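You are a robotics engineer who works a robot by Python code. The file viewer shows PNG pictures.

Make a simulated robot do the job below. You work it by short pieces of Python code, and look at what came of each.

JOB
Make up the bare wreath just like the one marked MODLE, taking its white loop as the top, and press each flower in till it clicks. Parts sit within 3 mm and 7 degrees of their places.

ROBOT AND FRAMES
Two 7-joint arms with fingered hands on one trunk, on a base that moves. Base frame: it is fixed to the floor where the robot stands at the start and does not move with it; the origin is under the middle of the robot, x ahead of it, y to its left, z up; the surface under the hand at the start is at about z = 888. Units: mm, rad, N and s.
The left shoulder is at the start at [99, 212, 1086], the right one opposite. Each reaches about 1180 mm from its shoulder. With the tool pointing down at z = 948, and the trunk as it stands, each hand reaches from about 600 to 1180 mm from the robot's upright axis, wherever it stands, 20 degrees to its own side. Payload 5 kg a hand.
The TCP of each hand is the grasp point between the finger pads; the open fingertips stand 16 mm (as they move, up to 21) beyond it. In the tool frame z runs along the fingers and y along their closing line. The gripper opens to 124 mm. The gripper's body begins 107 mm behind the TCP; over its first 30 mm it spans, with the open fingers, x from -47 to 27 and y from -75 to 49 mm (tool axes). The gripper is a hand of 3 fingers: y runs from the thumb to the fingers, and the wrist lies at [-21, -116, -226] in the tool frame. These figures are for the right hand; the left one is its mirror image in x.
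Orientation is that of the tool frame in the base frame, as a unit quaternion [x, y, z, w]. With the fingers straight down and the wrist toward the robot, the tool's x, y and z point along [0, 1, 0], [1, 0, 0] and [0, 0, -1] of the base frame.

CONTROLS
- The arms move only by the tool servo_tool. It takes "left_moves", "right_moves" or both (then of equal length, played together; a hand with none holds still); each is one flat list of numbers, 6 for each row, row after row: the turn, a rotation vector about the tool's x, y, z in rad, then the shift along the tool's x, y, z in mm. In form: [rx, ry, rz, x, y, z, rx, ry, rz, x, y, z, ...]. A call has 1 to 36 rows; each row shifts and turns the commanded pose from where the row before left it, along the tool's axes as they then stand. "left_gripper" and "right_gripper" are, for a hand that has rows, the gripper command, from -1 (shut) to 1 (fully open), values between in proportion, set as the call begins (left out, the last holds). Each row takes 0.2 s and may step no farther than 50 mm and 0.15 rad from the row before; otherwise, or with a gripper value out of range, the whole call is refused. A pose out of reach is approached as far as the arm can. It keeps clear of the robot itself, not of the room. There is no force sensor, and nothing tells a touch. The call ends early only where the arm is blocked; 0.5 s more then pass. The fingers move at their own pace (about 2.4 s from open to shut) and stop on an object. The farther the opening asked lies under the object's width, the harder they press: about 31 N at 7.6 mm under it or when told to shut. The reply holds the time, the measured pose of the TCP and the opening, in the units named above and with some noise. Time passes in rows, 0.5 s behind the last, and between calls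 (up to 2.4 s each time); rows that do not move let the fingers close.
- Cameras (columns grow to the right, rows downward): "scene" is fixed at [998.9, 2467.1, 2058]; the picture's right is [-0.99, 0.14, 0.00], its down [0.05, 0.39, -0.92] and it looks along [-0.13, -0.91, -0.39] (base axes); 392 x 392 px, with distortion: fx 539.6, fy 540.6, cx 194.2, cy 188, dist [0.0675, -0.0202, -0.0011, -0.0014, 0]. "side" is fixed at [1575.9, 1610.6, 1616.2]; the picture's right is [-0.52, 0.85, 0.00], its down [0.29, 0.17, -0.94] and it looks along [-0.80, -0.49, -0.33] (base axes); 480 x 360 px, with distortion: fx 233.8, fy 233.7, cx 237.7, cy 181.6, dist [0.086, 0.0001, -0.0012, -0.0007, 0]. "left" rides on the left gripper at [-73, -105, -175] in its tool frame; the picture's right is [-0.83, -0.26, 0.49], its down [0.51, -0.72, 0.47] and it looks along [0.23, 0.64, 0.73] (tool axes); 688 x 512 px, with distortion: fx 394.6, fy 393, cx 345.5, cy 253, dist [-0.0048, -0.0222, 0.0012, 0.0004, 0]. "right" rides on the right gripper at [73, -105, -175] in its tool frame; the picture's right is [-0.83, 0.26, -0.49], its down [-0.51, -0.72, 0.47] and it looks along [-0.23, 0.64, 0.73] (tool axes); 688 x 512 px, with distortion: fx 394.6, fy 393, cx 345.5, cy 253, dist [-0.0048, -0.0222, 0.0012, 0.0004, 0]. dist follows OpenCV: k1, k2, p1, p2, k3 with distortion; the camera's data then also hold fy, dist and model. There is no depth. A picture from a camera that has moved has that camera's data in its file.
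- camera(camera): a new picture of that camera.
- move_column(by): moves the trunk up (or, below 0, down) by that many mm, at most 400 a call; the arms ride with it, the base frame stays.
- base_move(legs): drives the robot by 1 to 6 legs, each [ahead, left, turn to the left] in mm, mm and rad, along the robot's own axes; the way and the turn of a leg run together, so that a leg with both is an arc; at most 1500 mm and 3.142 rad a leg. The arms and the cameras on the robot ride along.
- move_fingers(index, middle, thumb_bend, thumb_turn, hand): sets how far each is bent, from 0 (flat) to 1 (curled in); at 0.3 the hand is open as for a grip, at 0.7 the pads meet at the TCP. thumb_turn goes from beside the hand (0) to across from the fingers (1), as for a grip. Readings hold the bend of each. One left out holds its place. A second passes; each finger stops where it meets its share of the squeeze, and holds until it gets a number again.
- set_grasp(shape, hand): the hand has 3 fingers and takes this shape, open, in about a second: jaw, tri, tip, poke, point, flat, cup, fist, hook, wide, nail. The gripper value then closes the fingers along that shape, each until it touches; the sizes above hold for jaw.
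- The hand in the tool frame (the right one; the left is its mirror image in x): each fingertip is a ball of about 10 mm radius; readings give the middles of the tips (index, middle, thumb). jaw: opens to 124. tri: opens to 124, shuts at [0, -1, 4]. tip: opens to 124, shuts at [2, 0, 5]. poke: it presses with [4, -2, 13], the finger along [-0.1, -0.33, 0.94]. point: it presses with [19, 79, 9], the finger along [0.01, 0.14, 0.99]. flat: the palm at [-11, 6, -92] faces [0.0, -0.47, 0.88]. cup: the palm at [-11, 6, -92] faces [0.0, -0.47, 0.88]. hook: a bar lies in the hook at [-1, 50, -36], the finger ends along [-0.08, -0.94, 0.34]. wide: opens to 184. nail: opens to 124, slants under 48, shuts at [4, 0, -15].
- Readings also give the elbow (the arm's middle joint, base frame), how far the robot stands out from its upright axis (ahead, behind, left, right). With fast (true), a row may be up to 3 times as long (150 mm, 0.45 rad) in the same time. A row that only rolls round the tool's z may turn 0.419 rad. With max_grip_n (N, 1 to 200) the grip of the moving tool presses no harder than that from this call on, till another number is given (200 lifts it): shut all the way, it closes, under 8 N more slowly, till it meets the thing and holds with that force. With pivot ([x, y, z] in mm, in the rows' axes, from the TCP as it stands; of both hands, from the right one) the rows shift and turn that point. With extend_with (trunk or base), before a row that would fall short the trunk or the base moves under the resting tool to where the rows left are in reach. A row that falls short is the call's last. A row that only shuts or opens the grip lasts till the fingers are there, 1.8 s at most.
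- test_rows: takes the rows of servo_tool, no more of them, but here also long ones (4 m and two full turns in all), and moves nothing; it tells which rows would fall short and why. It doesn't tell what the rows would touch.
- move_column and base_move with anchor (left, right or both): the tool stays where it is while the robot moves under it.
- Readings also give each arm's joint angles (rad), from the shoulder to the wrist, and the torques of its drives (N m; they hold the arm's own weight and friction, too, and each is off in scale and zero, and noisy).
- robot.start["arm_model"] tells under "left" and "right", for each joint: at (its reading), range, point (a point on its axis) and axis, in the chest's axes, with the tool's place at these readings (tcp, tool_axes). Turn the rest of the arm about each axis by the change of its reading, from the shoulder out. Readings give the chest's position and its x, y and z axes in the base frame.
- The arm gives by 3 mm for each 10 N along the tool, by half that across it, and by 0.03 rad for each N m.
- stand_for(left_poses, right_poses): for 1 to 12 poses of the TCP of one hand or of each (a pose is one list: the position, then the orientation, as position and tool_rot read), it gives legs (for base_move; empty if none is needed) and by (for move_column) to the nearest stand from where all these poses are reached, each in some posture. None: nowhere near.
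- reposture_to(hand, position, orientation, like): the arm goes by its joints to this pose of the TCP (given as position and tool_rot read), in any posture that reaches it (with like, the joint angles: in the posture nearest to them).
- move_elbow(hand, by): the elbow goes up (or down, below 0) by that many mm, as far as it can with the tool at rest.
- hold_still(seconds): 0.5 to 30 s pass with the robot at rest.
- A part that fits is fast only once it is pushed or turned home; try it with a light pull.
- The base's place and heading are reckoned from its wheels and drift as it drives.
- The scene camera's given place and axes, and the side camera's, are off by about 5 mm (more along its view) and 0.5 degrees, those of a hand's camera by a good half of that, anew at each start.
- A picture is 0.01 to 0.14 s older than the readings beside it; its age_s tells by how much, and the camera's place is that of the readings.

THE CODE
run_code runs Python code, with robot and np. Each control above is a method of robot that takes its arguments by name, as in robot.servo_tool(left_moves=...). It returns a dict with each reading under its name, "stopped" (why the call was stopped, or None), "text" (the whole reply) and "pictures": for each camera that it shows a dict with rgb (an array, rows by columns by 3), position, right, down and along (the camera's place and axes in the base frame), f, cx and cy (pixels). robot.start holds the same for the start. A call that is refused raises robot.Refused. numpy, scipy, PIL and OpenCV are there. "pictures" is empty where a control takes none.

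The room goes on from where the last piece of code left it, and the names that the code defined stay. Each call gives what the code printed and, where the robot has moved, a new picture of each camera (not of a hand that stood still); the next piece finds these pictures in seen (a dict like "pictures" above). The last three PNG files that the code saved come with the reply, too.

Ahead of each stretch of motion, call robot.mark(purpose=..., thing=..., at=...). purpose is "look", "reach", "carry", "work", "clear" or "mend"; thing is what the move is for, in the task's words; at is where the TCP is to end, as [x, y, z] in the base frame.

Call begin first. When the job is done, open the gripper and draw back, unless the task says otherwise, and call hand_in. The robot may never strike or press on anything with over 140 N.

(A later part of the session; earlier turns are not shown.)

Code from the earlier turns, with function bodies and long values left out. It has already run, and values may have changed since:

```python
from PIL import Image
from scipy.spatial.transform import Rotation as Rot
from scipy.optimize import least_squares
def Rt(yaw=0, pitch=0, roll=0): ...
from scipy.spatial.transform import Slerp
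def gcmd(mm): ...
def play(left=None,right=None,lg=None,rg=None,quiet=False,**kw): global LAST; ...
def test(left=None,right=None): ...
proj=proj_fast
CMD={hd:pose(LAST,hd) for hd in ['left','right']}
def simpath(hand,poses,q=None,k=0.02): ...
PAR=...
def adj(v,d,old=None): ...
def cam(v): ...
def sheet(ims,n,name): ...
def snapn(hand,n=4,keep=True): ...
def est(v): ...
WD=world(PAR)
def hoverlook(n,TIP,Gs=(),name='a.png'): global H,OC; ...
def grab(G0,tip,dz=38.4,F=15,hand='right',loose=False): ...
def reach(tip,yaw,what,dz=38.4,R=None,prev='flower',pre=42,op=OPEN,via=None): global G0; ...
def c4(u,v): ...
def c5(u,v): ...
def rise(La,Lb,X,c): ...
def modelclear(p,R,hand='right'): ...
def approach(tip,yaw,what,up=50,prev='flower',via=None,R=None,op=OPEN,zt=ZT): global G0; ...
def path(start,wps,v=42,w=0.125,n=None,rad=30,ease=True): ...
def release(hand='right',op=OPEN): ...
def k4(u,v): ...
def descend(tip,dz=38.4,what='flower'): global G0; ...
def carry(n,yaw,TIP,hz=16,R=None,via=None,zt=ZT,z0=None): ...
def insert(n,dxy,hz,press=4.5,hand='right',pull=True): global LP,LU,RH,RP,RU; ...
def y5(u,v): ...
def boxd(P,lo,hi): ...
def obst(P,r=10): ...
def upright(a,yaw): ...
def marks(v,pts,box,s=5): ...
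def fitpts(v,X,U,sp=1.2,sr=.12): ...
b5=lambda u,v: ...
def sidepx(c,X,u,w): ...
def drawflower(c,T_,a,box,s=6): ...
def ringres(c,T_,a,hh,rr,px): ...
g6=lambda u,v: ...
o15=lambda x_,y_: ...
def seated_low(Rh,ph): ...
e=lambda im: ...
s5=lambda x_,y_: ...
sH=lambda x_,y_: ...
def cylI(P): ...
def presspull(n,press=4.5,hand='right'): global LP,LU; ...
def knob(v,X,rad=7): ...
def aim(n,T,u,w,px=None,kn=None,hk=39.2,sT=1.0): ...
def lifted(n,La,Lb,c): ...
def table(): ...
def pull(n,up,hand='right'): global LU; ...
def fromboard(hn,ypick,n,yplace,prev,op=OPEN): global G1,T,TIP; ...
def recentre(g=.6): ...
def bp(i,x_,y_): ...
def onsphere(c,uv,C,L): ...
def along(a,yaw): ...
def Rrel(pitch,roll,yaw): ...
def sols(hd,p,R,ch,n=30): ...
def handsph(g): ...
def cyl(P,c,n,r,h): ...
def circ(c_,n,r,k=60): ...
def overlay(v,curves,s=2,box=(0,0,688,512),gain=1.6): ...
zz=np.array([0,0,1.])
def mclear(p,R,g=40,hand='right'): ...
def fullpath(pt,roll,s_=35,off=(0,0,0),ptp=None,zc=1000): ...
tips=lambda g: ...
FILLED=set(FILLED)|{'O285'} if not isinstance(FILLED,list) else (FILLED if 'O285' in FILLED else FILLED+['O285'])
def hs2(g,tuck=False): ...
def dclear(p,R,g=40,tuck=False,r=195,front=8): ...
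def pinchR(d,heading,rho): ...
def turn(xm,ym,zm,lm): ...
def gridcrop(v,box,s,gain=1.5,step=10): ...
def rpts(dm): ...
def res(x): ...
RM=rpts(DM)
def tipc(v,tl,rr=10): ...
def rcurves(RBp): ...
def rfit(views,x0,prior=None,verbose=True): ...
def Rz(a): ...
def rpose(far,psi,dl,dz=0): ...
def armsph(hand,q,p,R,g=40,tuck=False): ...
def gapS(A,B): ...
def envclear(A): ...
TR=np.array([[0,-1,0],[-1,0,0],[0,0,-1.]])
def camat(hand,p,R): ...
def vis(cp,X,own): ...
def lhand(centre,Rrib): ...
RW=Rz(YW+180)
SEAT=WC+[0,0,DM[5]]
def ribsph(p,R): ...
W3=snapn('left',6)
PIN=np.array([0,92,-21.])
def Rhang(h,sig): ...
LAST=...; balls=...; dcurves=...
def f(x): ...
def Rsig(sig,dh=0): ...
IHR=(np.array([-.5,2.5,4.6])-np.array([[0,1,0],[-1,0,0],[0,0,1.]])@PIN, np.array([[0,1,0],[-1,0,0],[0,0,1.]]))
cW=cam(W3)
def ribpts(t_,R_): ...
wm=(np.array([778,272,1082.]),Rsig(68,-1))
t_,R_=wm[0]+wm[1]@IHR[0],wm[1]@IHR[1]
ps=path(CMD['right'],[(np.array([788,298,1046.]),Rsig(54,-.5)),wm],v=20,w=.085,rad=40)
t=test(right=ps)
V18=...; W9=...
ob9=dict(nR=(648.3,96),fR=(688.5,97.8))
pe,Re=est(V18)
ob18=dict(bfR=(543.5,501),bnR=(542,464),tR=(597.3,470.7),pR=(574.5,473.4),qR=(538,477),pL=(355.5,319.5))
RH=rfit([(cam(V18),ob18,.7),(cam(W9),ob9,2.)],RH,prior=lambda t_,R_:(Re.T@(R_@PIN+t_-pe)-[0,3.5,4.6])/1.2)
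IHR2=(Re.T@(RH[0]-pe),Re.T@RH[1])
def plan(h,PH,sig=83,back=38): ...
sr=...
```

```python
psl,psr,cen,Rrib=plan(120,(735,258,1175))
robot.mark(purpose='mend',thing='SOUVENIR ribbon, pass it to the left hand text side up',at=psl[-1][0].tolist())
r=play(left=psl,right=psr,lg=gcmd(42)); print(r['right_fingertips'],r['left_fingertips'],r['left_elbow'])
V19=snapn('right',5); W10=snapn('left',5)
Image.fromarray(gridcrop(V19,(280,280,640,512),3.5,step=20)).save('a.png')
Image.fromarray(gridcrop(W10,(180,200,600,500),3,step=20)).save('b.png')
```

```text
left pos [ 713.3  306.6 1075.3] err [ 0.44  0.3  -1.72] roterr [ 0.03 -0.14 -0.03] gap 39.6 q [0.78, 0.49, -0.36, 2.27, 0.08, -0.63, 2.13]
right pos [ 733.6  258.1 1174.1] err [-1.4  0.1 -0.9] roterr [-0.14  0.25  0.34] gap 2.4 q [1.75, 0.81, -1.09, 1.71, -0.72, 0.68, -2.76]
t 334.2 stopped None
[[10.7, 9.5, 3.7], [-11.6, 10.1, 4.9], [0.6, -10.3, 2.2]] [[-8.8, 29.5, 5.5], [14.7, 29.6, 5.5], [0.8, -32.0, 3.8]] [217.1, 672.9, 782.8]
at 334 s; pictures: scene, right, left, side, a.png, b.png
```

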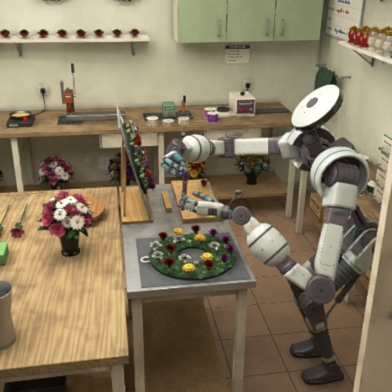

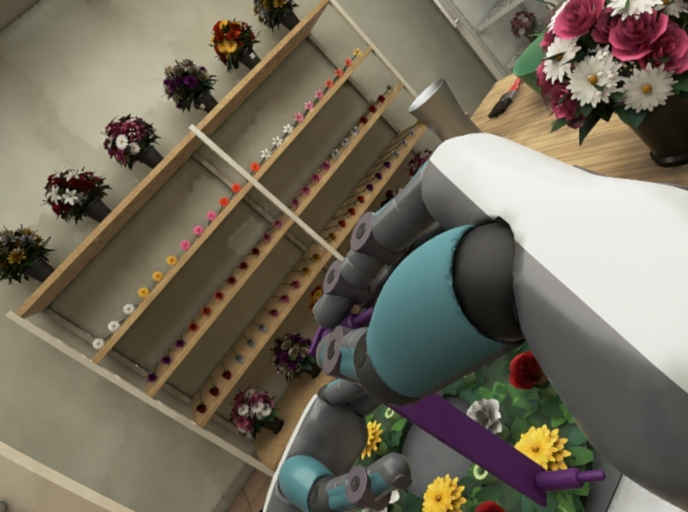

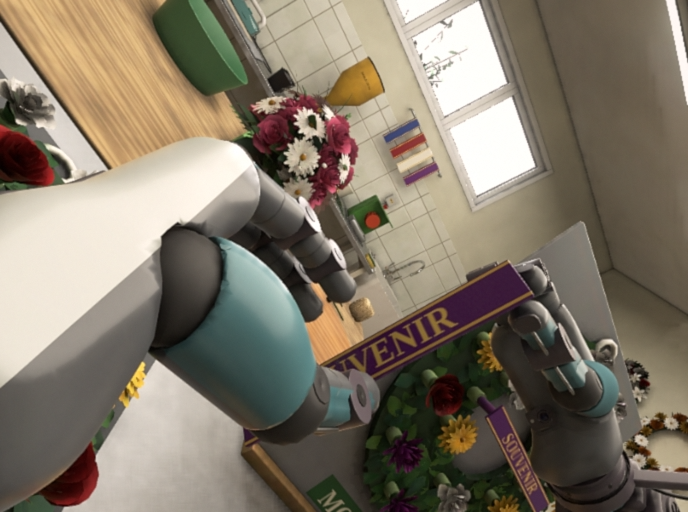

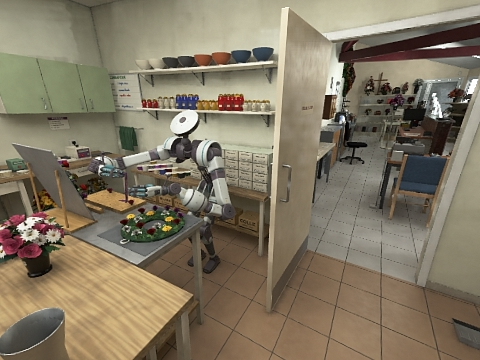

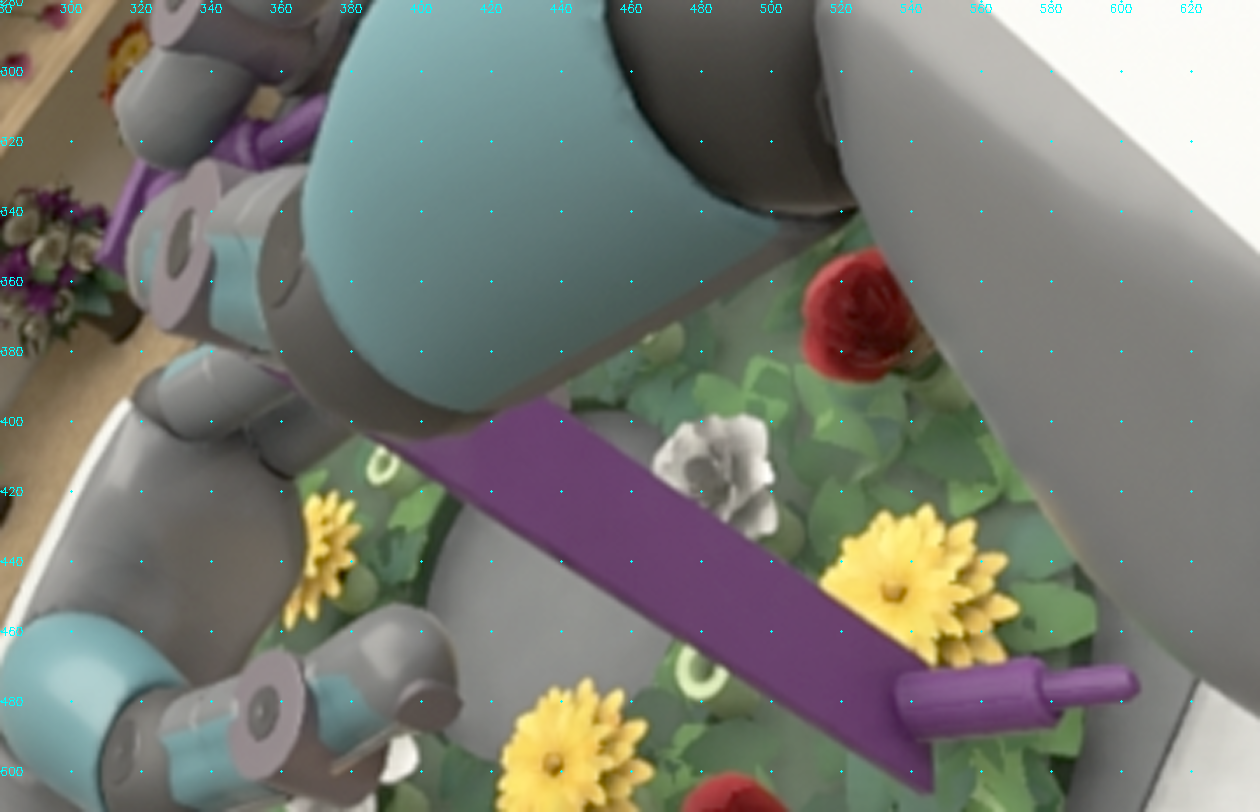

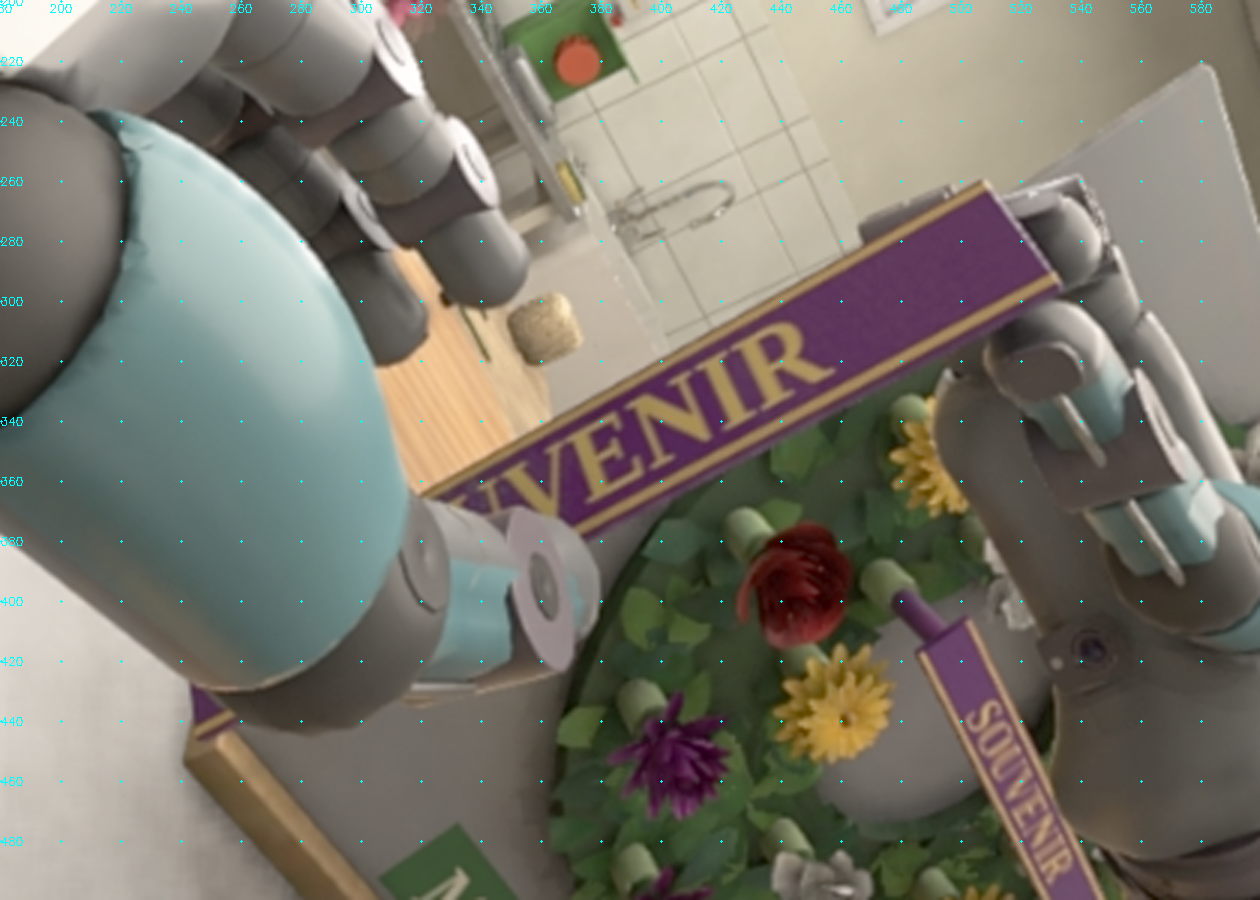

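```python
sheet([gridcrop(W10,(485,245,555,310),10),gridcrop(W10,(225,410,295,475),10),gridcrop(W10,(315,335,385,400),10),gridcrop(V19,(530,450,615,512),8.2)],2,'a.png')
pe,Re=est(W10); FTL=np.array(LAST['left_fingertips']); tl=FTL@Re.T+pe
sheet([overlay(W10,balls(cam(W10),tl[:2],9.3),8,(280,255,370,335),1.3),overlay(V19,balls(cam(V19),tl[2:],11),8,(340,432,430,512),1.3)],2,'b.png')
print(pe-CMD['left'][0],np.degrees(Rot.from_matrix(Re@CMD['left'][1].T).as_rotvec()),PAR)
```

```text
[ 0.19  0.25 -1.55] [ 0.07 -0.2  -0.01] {'w': array([719.22, 479.05, 891.7 ,   0.93, 159.97,  95.02,  91.99]), 'b': array([628.28, -77.59, 887.78,   0.97,  70.02,  69.99]), 'left': array([ 1.92, -0.46, -0.29, -0.26,  0.19, -0.16]), 'right': array([ 0.75,  0.54, -0.79, -0.11, -0.14,  0.07]), 'old': array([ 0.7 , -1.1 , -0.01])}
at 334 s; pictures: a.png, b.png
```

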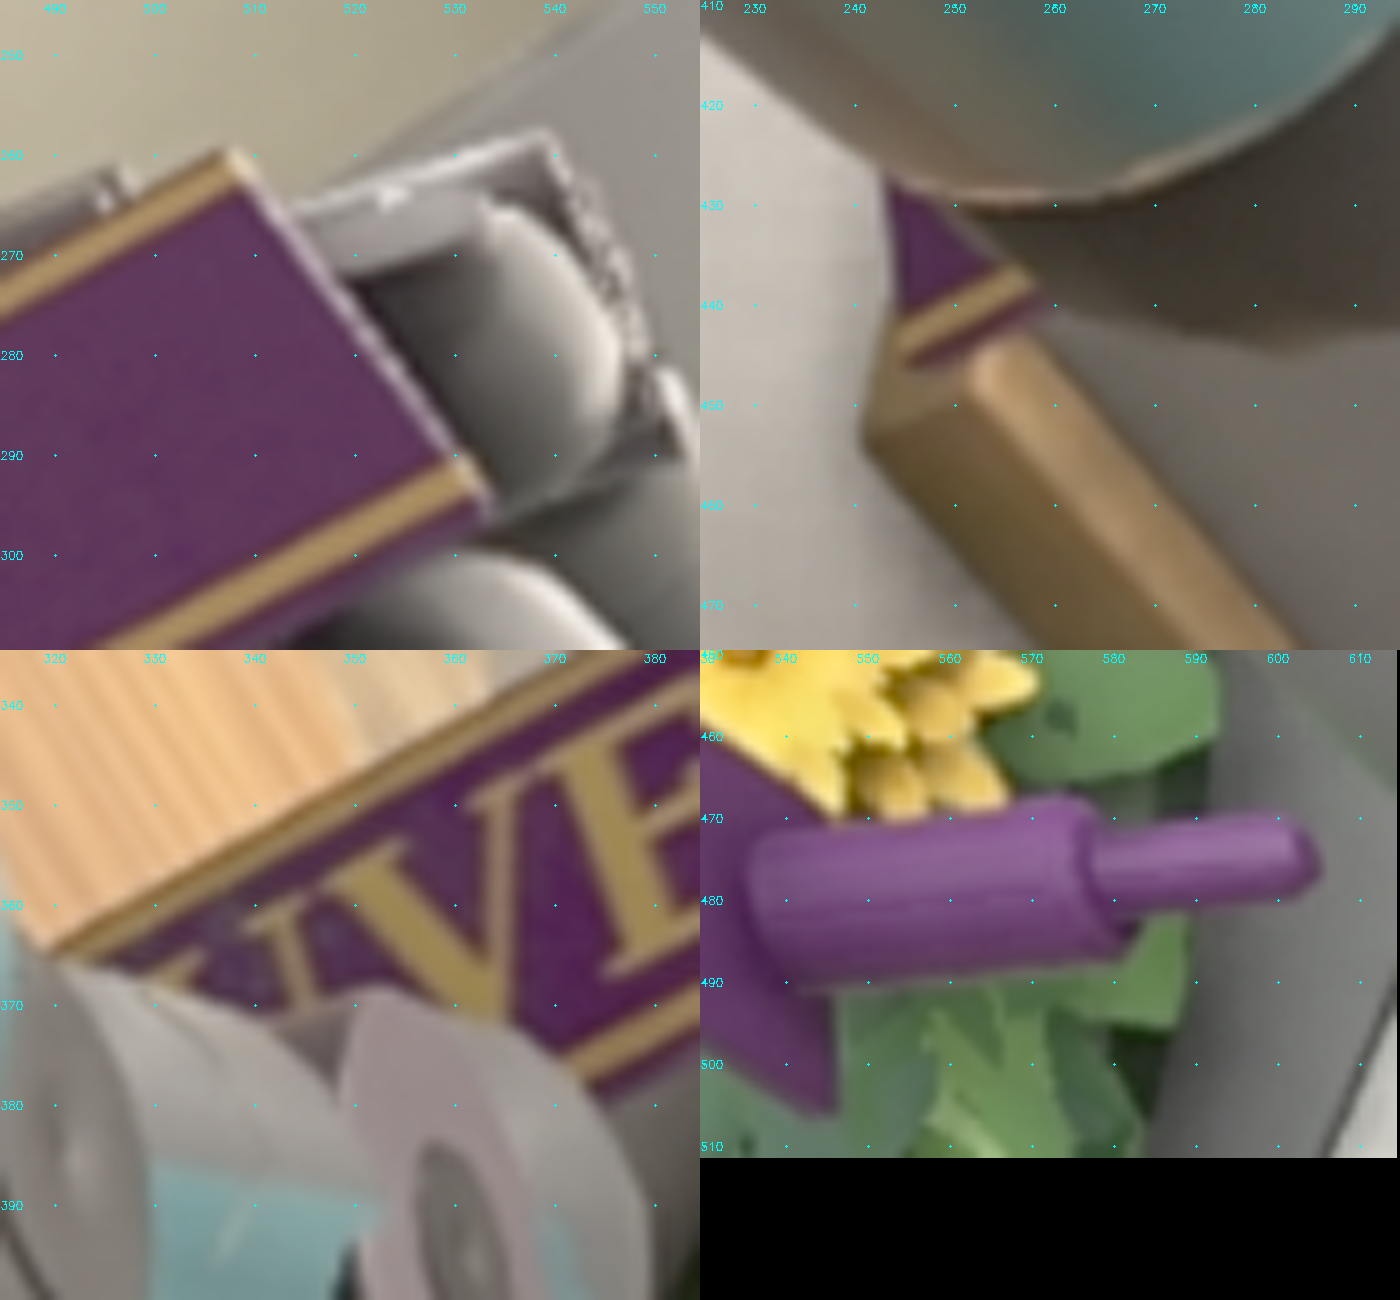

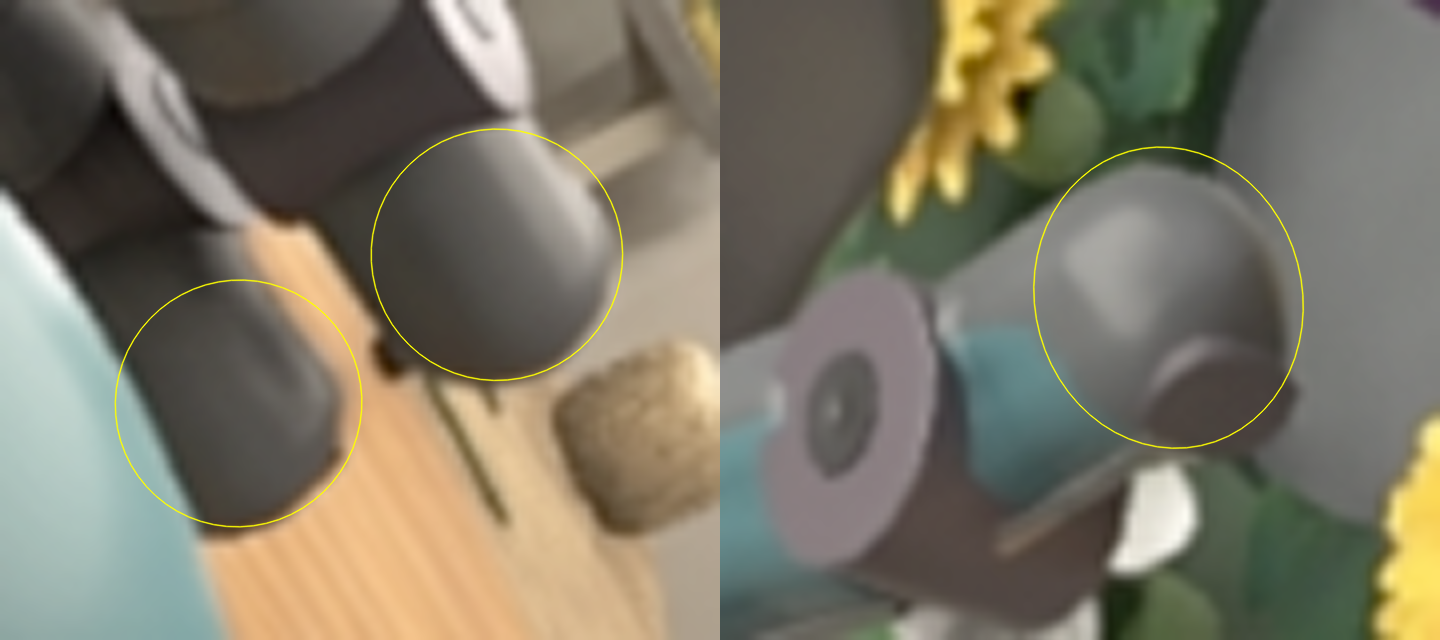

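```python
def linedist(c,A,B,uvs):
    q=proj(c,np.array([A+(B-A)*t for t in np.linspace(0,1,9)])); o=[]
    for u_ in uvs:
        i=min(max(np.argmin(np.linalg.norm((q[1:]+q[:-1])/2-u_,axis=1)),0),7); d=q[i+1]-q[i]; d/=np.linalg.norm(d); e_=np.array(u_)-q[i]; o.append(e_[0]*d[1]-e_[1]*d[0])
    return np.array(o)
o10=dict(nL=(508,260.6),fL=(531,291.8),fR=(243.7,443.7)); o19=dict(bfR=(546.3,506),tR=(600,475),pR=(578,477.5),qR=(541.5,481),pL=(355.5,319.5))
W10.pop('fit',None); V19.pop('fit',None); b10,b19=cam(W10),cam(V19); pR_,RR_=est(V19)
def f(x):
    R_=Rot.from_rotvec(np.radians(x[3:6])).as_matrix()@Rrib; t_=cen+x[:3]; X=lambda k:R_@RM[k]+t_
    c2=adj(b19,x[6:12]); o=[((proj(b10,np.array([X(k) for k in o10]))-np.array(list(o10.values())))/.5).ravel(),
      linedist(b10,X('nL'),X('nR'),[(330,360.8),(370,339.8)])/.5,
      ((proj(c2,np.array([X(k) for k in o19]))-np.array(list(o19.values())))/.8).ravel(),x[6:12]/[1.3,1.3,1.3,.25,.25,.25],
      ((proj(c2,tl[2])-[394.5,469.5])/1.5).ravel()]
    p2_,R2_=est(dict(V19,fit=c2)); o.append((R2_.T@(R_@PIN+t_-p2_)-[0,3.5,4.6])/1.5)
    return np.concatenate(o)
s=least_squares(f,np.zeros(12)); x=s.x; print(x,s.fun.round(1)); print('sd',np.sqrt(np.diag(np.linalg.inv(s.jac.T@s.jac)))[:6])
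RH2=(cen+x[:3],Rot.from_rotvec(np.radians(x[3:6])).as_matrix()@Rrib); V19['fit']=adj(b19,x[6:12])
print('tips in ribbon frame',(tl-RH2[0])@RH2[1]); print('rot in tool',np.degrees(Rot.from_matrix(Re.T@RH2[1]@TR).as_rotvec()))
com=RH2[1]@[0,0,-7.9]+RH2[0]; print('com under pinch',com-(RH2[1]@PIN+RH2[0]))
Image.fromarray(overlay(W10,rcurves(RH2),3.5,(220,240,560,470),1.3)).save('a.png')
```

```text
[-1.2  -2.76 -3.68 -0.86  0.43 -0.07  1.95  1.5   0.98  0.14  0.06 -0.07] [ 0.6  0.5  0.3 -0.2  1.   1.5  0.2  2.6  0.4 -1.1  1.4  0.1  0.9 -0.1 -2.9  0.3  1.2  1.6  1.5  1.2  0.8  0.6  0.2 -0.3 -1.6 -0.9  0.5  0.5  0.4]
sd [0.42 0.3  0.2  0.17 0.22 0.64]
tips in ribbon frame [[-32.02  12.03  34.01]
 [-32.54 -11.47  34.21]
 [ 29.3    1.36  35.86]]
rot in tool [-0.06 -0.49 -1.01]
com under pinch [ -1.58   0.15 -92.91]
at 334 s; pictures: a.png
```

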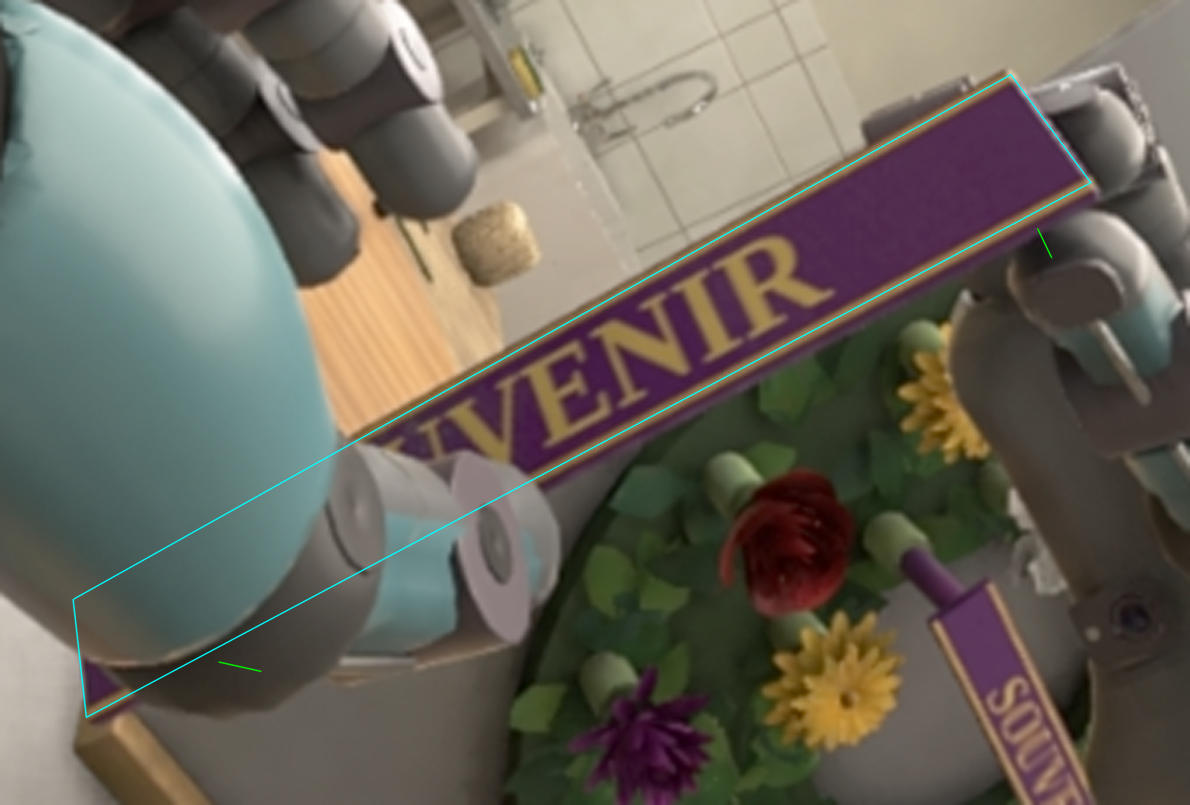

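```python
pe,Re=est(W10)
Rt_=RH2[1]@TR@Rot.from_euler('x',-2.1,degrees=True).as_matrix()
TC=np.array([[-8.9,21,5.2],[15.2,21,4.8],[.3,-23,3.4]]); print((TC@Rt_.T)@RH2[1])
pt_=RH2[0]+RH2[1]@[0,0,-2.8]-Rt_@[1.5,-.6,4.2]
p0,R0=CMD['left']; tg=(p0+(pt_-pe),Rt_@Re.T@R0)
ps=path(CMD['left'],[(tg[0]-tg[1][:,2]*22,tg[1]),tg],v=10,w=.05,rad=8); t=test(left=ps); print(len(ps),t[:40])
if 'every row' in t:
    robot.mark(purpose='mend',thing='SOUVENIR ribbon, pass it to the left hand text side up',at=tg[0].tolist())
    r=play(left=ps); print(r['left_fingertips'])
    V20=snapn('right',5); W11=snapn('left',5); V20['fit']=cam(V19)
    pe,Re=est(W11); tl=np.array(LAST['left_fingertips'])@Re.T+pe; print((tl-RH2[0])@RH2[1])
    sheet([gridcrop(W11,(465,210,545,285),9),gridcrop(W11,(190,395,270,470),9),overlay(V20,balls(cam(V20),tl,10)+dcurves(RH2),3,(380,360,620,512),1.3),overlay(W11,balls(cam(W11),tl,9.5)+rcurves(RH2),2,(180,200,540,460),1.3)],2,'a.png')
```

```text
[[-21.18   8.9   -4.43]
 [-21.16 -15.2   -4.03]
 [ 22.86  -0.3   -4.24]]
6 every row is in reach
left fingertips at
left pos [ 731.3  269.9 1079.4] err [ 1.36 -2.35 -1.42] roterr [ 0.25  0.02 -0.27] gap 39.6 q [0.82, 0.37, -0.4, 2.24, 0.0, -0.7, 2.11]
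t 335.6 stopped None
[[-8.8, 29.5, 5.5], [14.7, 29.6, 5.5], [0.8, -32.0, 3.8]]
[[-29.22  10.43  -4.64]
 [-29.28 -13.07  -4.54]
 [ 32.32   0.93  -4.97]]
at 336 s; pictures: scene, left, side, a.png
```

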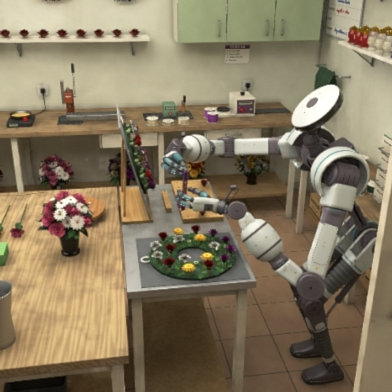

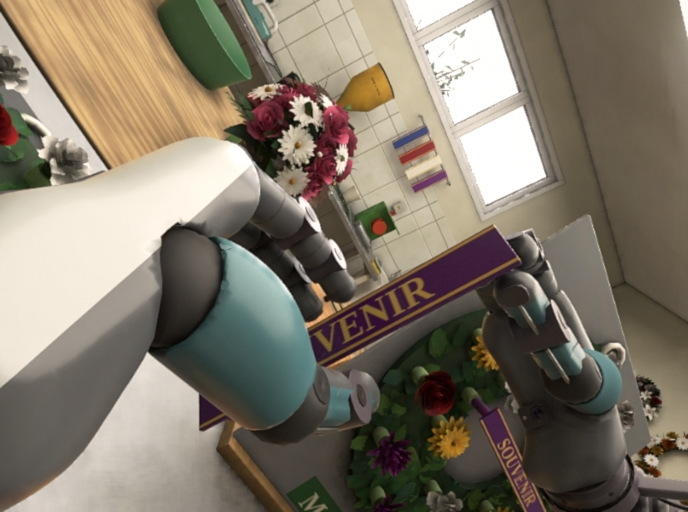

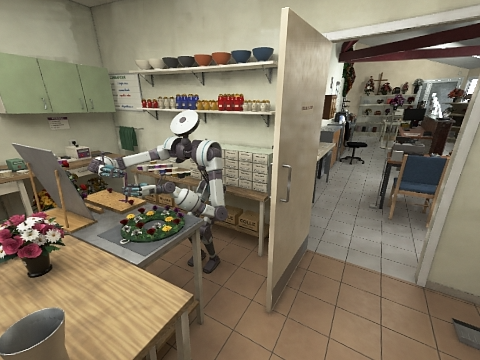

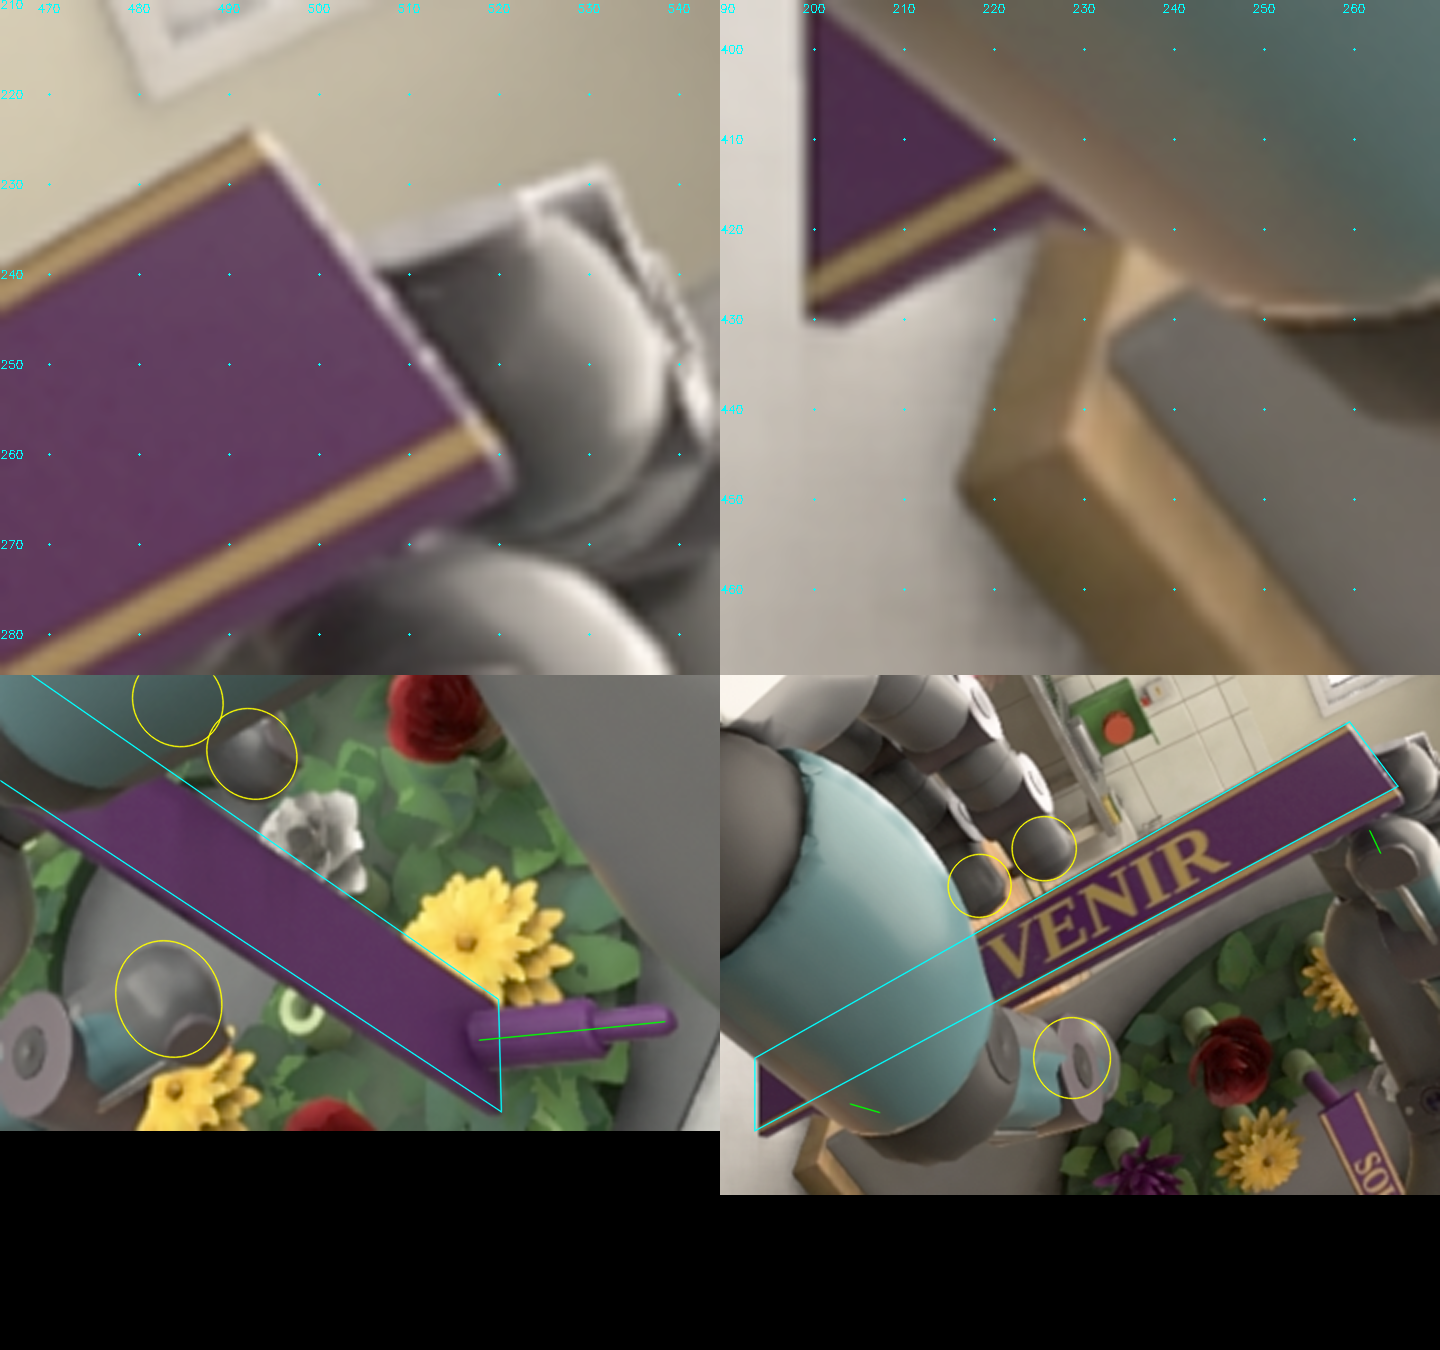

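```python
o11=dict(nL=(493.6,225.4),fL=(518.3,258),fR=(199.2,426.5))
RH3=rfit([(cam(W11),o11,.5)],RH2,prior=lambda t_,R_:np.r_[np.degrees(Rot.from_matrix(R_@RH2[1].T).as_rotvec())/.35,(t_-RH2[0])/1.5])
print((tl-RH3[0])@RH3[1], RH3[0]-RH2[0])
print('closed',(TC@Re.T+pe-RH3[0])@RH3[1])
```

```text
res 1.13 yaw,roll,slope [  25.89 -175.81   82.4 ] tL [ 750.5   239.47 1175.14] tR [761.12 217.58 992.75] centre [ 732.18  269.27 1077.68]
[[-28.62  10.87  -2.53]
 [-28.58 -12.63  -2.41]
 [ 32.96   1.65  -2.76]] [ 1.66 -1.6  -0.29]
closed [[-20.12  11.02  -2.5 ]
 [-19.96 -13.07  -1.99]
 [ 23.97   2.09  -2.07]]
at 336 s; pictures: none, as the robot has not moved
```

```python
r=play(left=[CMD['left']],lg=-1,max_grip_n=6); print(r['left_fingertips'],r['left_bend'],r['right_fingertips'])
V21=snapn('right',5); W12=snapn('left',5); V21['fit']=cam(V19); W12['fit']=cam(W11)
tl=np.array(LAST['left_fingertips'])@Re.T+pe
sheet([gridcrop(W12,(465,210,545,285),9),gridcrop(W12,(190,395,270,470),9),overlay(V21,balls(cam(V21),tl,10)+dcurves(RH2),3,(380,360,620,512),1.3),overlay(W12,balls(cam(W12),tl,9.5)+rcurves(RH3),2,(180,200,540,460),1.3)],2,'a.png')
```

```text
left pos [ 731.1  270.2 1079.4] err [ 1.16 -2.05 -1.42] roterr [ 0.25  0.02 -0.27] gap 21.7 q [0.82, 0.37, -0.4, 2.24, 0.0, -0.7, 2.11]
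t 336.9 stopped None
[[-8.4, 18.4, 5.2], [15.8, 20.0, 4.3], [0.3, -22.8, 2.9]] [0.64, 0.64, 0.62, 1.0] [[10.7, 9.5, 3.7], [-12.4, 9.2, 5.2], [0.6, -10.3, 2.2]]
at 337 s; pictures: scene, left, side, a.png
```

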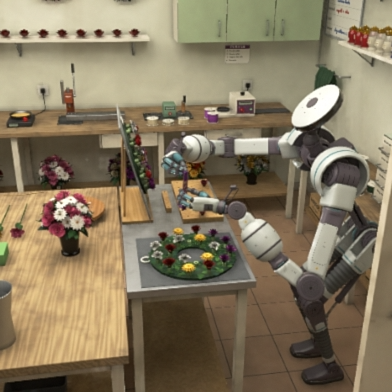

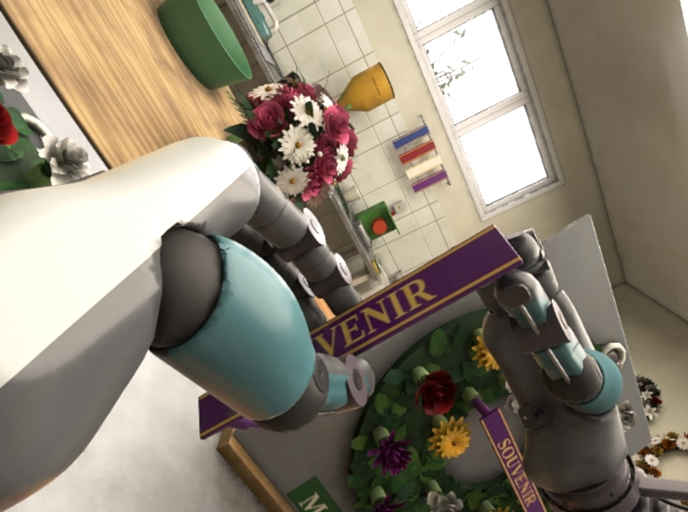

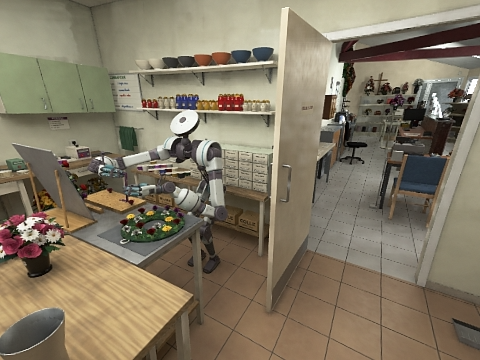

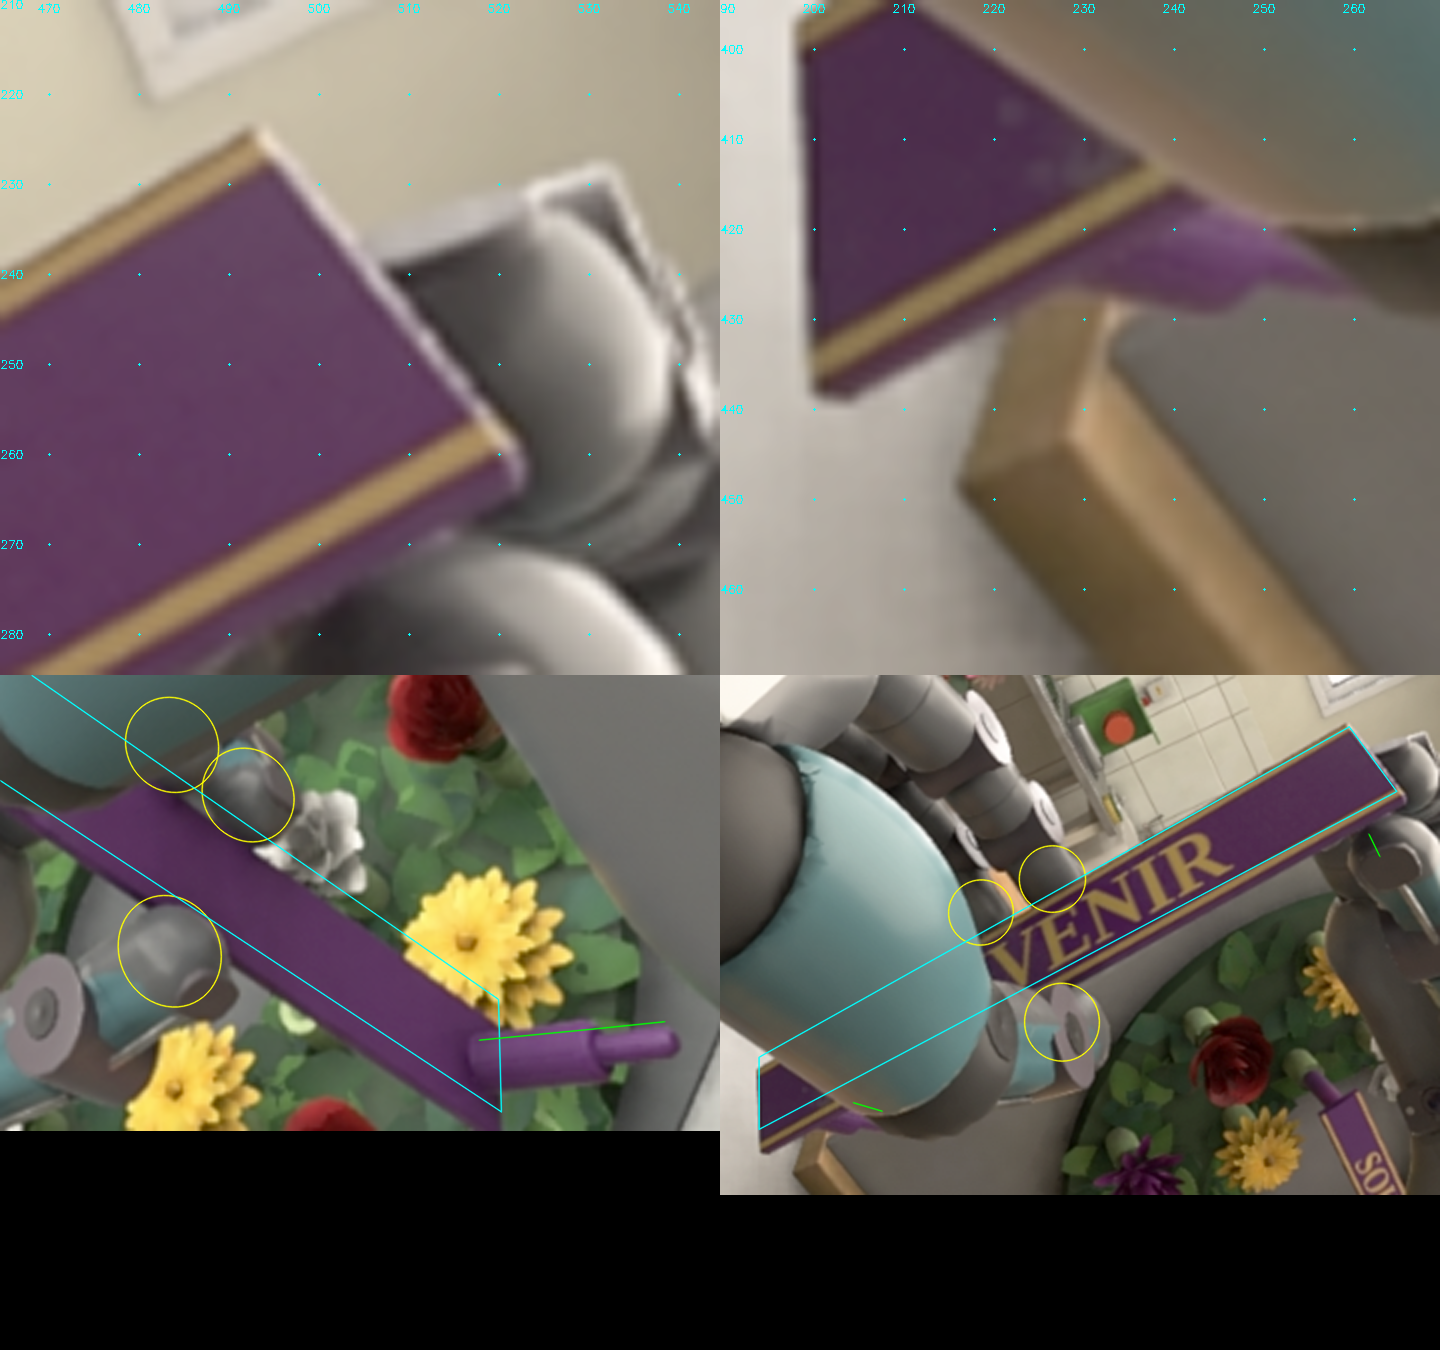

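```python
o12=dict(nL=(493.6,225.3),fL=(519.3,257.4),fR=(200,434.8),nR=(198.2,398.7))
RH4=rfit([(cam(W12),o12,.4),(cam(V21),dict(tR=(601.5,482.7),pR=(579,485.3)),1.5)],RH3)
pe,Re=est(W12); IH=(Re.T@(RH4[0]-pe),Re.T@RH4[1]); print('in hand',IH[0],np.degrees(Rot.from_matrix(IH[1]@TR).as_rotvec()))
print('tips',(np.array(LAST['left_fingertips'])-IH[0])@IH[1])
CMD['left']=(CMD['left'][0]+[1,-1.6,-1.4],CMD['left'][1])
hov=lhand(SEAT+[0,0,30],RW); print(hov[0])
p0,R0=CMD['right']; rest=(np.array([600,200,1000.]),Rt(45,0,0)); slr=Slerp([0,1],Rot.from_matrix([R0,rest[1]]))
psr=path(CMD['right'],[(p0-R0[:,2]*45,R0),(np.array([680,180,1110.]),slr(.5).as_matrix()),rest],v=30,w=.12,rad=35)
pl,Rl=CMD['left']; sl=Slerp([0,1],Rot.from_matrix([Rl,hov[1]]))
psl=[CMD['left']]+path(CMD['left'],[(pl-Rl[:,2]*28,Rl),(np.array([718,395,1072.]),sl(.5).as_matrix()),(np.r_[hov[0][:2],1003],hov[1]),hov],v=30,w=.115,rad=25)
n=max(len(psl),len(psr)); psr+=[psr[-1]]*(n-len(psr)); psl+=[psl[-1]]*(n-len(psl)); print(n)
sr=simpath('right',psr); sL=simpath('left',psl)
for i in range(n):
    A=armsph('left',sL[i][1],*psl[i],22); B=armsph('right',sr[i][1],*psr[i],34); Rb=ribsph(*psl[i])
    fl=min((cyl(Rb[:,:3],WD[k]+[0,0,35],zz,25,40)-Rb[:,3]).min() for k in FILLED)
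    print(i,psl[i][0].round(),'arms',round(gapS(A,B)),'rib-right',round(gapS(Rb,B)),'rib-flowers',round(fl),min(envclear(A).values()),envclear(B)['model'],min(envclear(B).values()))
print(test(left=psl,right=psr)[:200])
```

```text
res 2.03 yaw,roll,slope [   6.17 -155.23   83.1 ] tL [ 754.36  238.08 1175.21] tR [756.74 216.08 992.54] centre [ 731.15  267.53 1078.69]
in hand [ 1.41 -0.77  3.17] [ 0.83  1.04 -1.86]
tips [[-18.87  10.46  -1.57]
 [-21.24 -13.69  -1.08]
 [ 22.05   0.39  -0.04]]
[723.26 477.7  957.58]
20
0 [ 731.  271. 1079.] arms 59 rib-right 6 rib-flowers 67 35 63 63
1 [ 722.  284. 1077.] arms 79 rib-right 14 rib-flowers 60 40 51 51
2 [ 718.  299. 1076.] arms 90 rib-right 20 rib-flowers 50 49 55 55
3 [ 717.  318. 1075.] arms 102 rib-right 29 rib-flowers 45 63 65 65
4 [ 717.  331. 1074.] arms 110 rib-right 40 rib-flowers 45 79 76 76
5 [ 717.  344. 1074.] arms 117 rib-right 54 rib-flowers 42 98 89 89
6 [ 717.  357. 1073.] arms 126 rib-right 67 rib-flowers 44 117 103 103
7 [ 718.  370. 1073.] arms 137 rib-right 77 rib-flowers 46 121 116 116
8 [ 718.  383. 1071.] arms 148 rib-right 84 rib-flowers 41 120 131 131
9 [ 718.  395. 1068.] arms 158 rib-right 90 rib-flowers 42 118 147 147
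10 [ 719.  406. 1062.] arms 164 rib-right 94 rib-flowers 49 113 164 143
11 [ 719.  417. 1054.] arms 169 rib-right 101 rib-flowers 60 105 183 128
12 [ 720.  427. 1045.] arms 176 rib-right 109 rib-flowers 64 98 201 114
13 [ 721.  438. 1036.] arms 179 rib-right 120 rib-flowers 50 90 215 106
14 [ 721.  448. 1028.] arms 170 rib-right 126 rib-flowers 38 82 221 103
15 [ 722.  459. 1019.] arms 161 rib-right 133 rib-flowers 31 74 221 103
16 [ 723.  471. 1005.] arms 151 rib-right 145 rib-flowers 26 62 221 103
17 [723. 477. 987.] arms 138 rib-right 158 rib-flowers 22 44 221 103
18 [723. 478. 966.] arms 132 rib-right 166 rib-flowers 18 24 221 103
19 [723. 478. 958.] arms 131 rib-right 170 rib-flowers 17 15 221 103
every row is in reach
left fingertips at the last pose, as now bent (base frame): [[741.0, 469.0, 953.0], [743.0, 494.0, 954.0], [700.0, 478.0, 954.0]]
right fingertips at the last pose, as now bent (
at 337 s; pictures: scene, side
```

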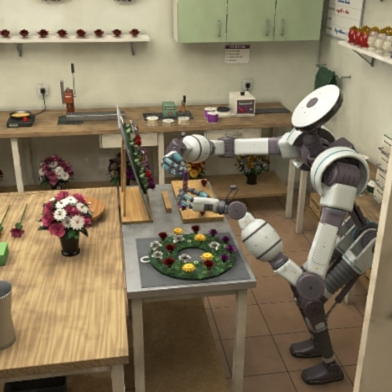

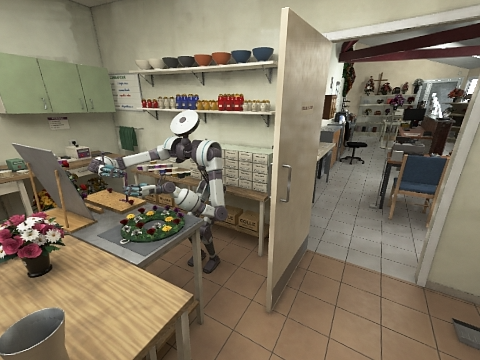

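```python
robot.mark(purpose='clear',thing='SOUVENIR ribbon',at=rest[0].tolist())
r=play(right=[CMD['right']],rg=gcmd(30)); print(r['left_finger_gap'],r['left_fingertips'],r['right_fingertips'])
V22=snapn('right',4); W13=snapn('left',5); V22['fit']=cam(V19); W13['fit']=cam(W11)
sheet([gridcrop(W13,(465,210,565,310),7),gridcrop(W13,(190,385,290,485),7)],2,'a.png')
Image.fromarray(overlay(V22,dcurves(RH4),3,(280,280,640,512),1.3)).save('b.png')
```

```text
right pos [ 733.8  257.9 1174. ] err [-1.2 -0.1 -1. ] roterr [-0.14  0.25  0.34] gap 29.7 q [1.75, 0.81, -1.09, 1.71, -0.72, 0.68, -2.76]
t 338.0 stopped None
21.7 [[-8.9, 18.6, 4.4], [16.2, 19.0, 3.7], [0.0, -22.8, 3.9]] [[11.5, 25.1, 4.9], [-11.7, 25.2, 4.7], [-0.2, -26.4, 3.1]]
at 338 s; pictures: scene, right, side, a.png, b.png
```

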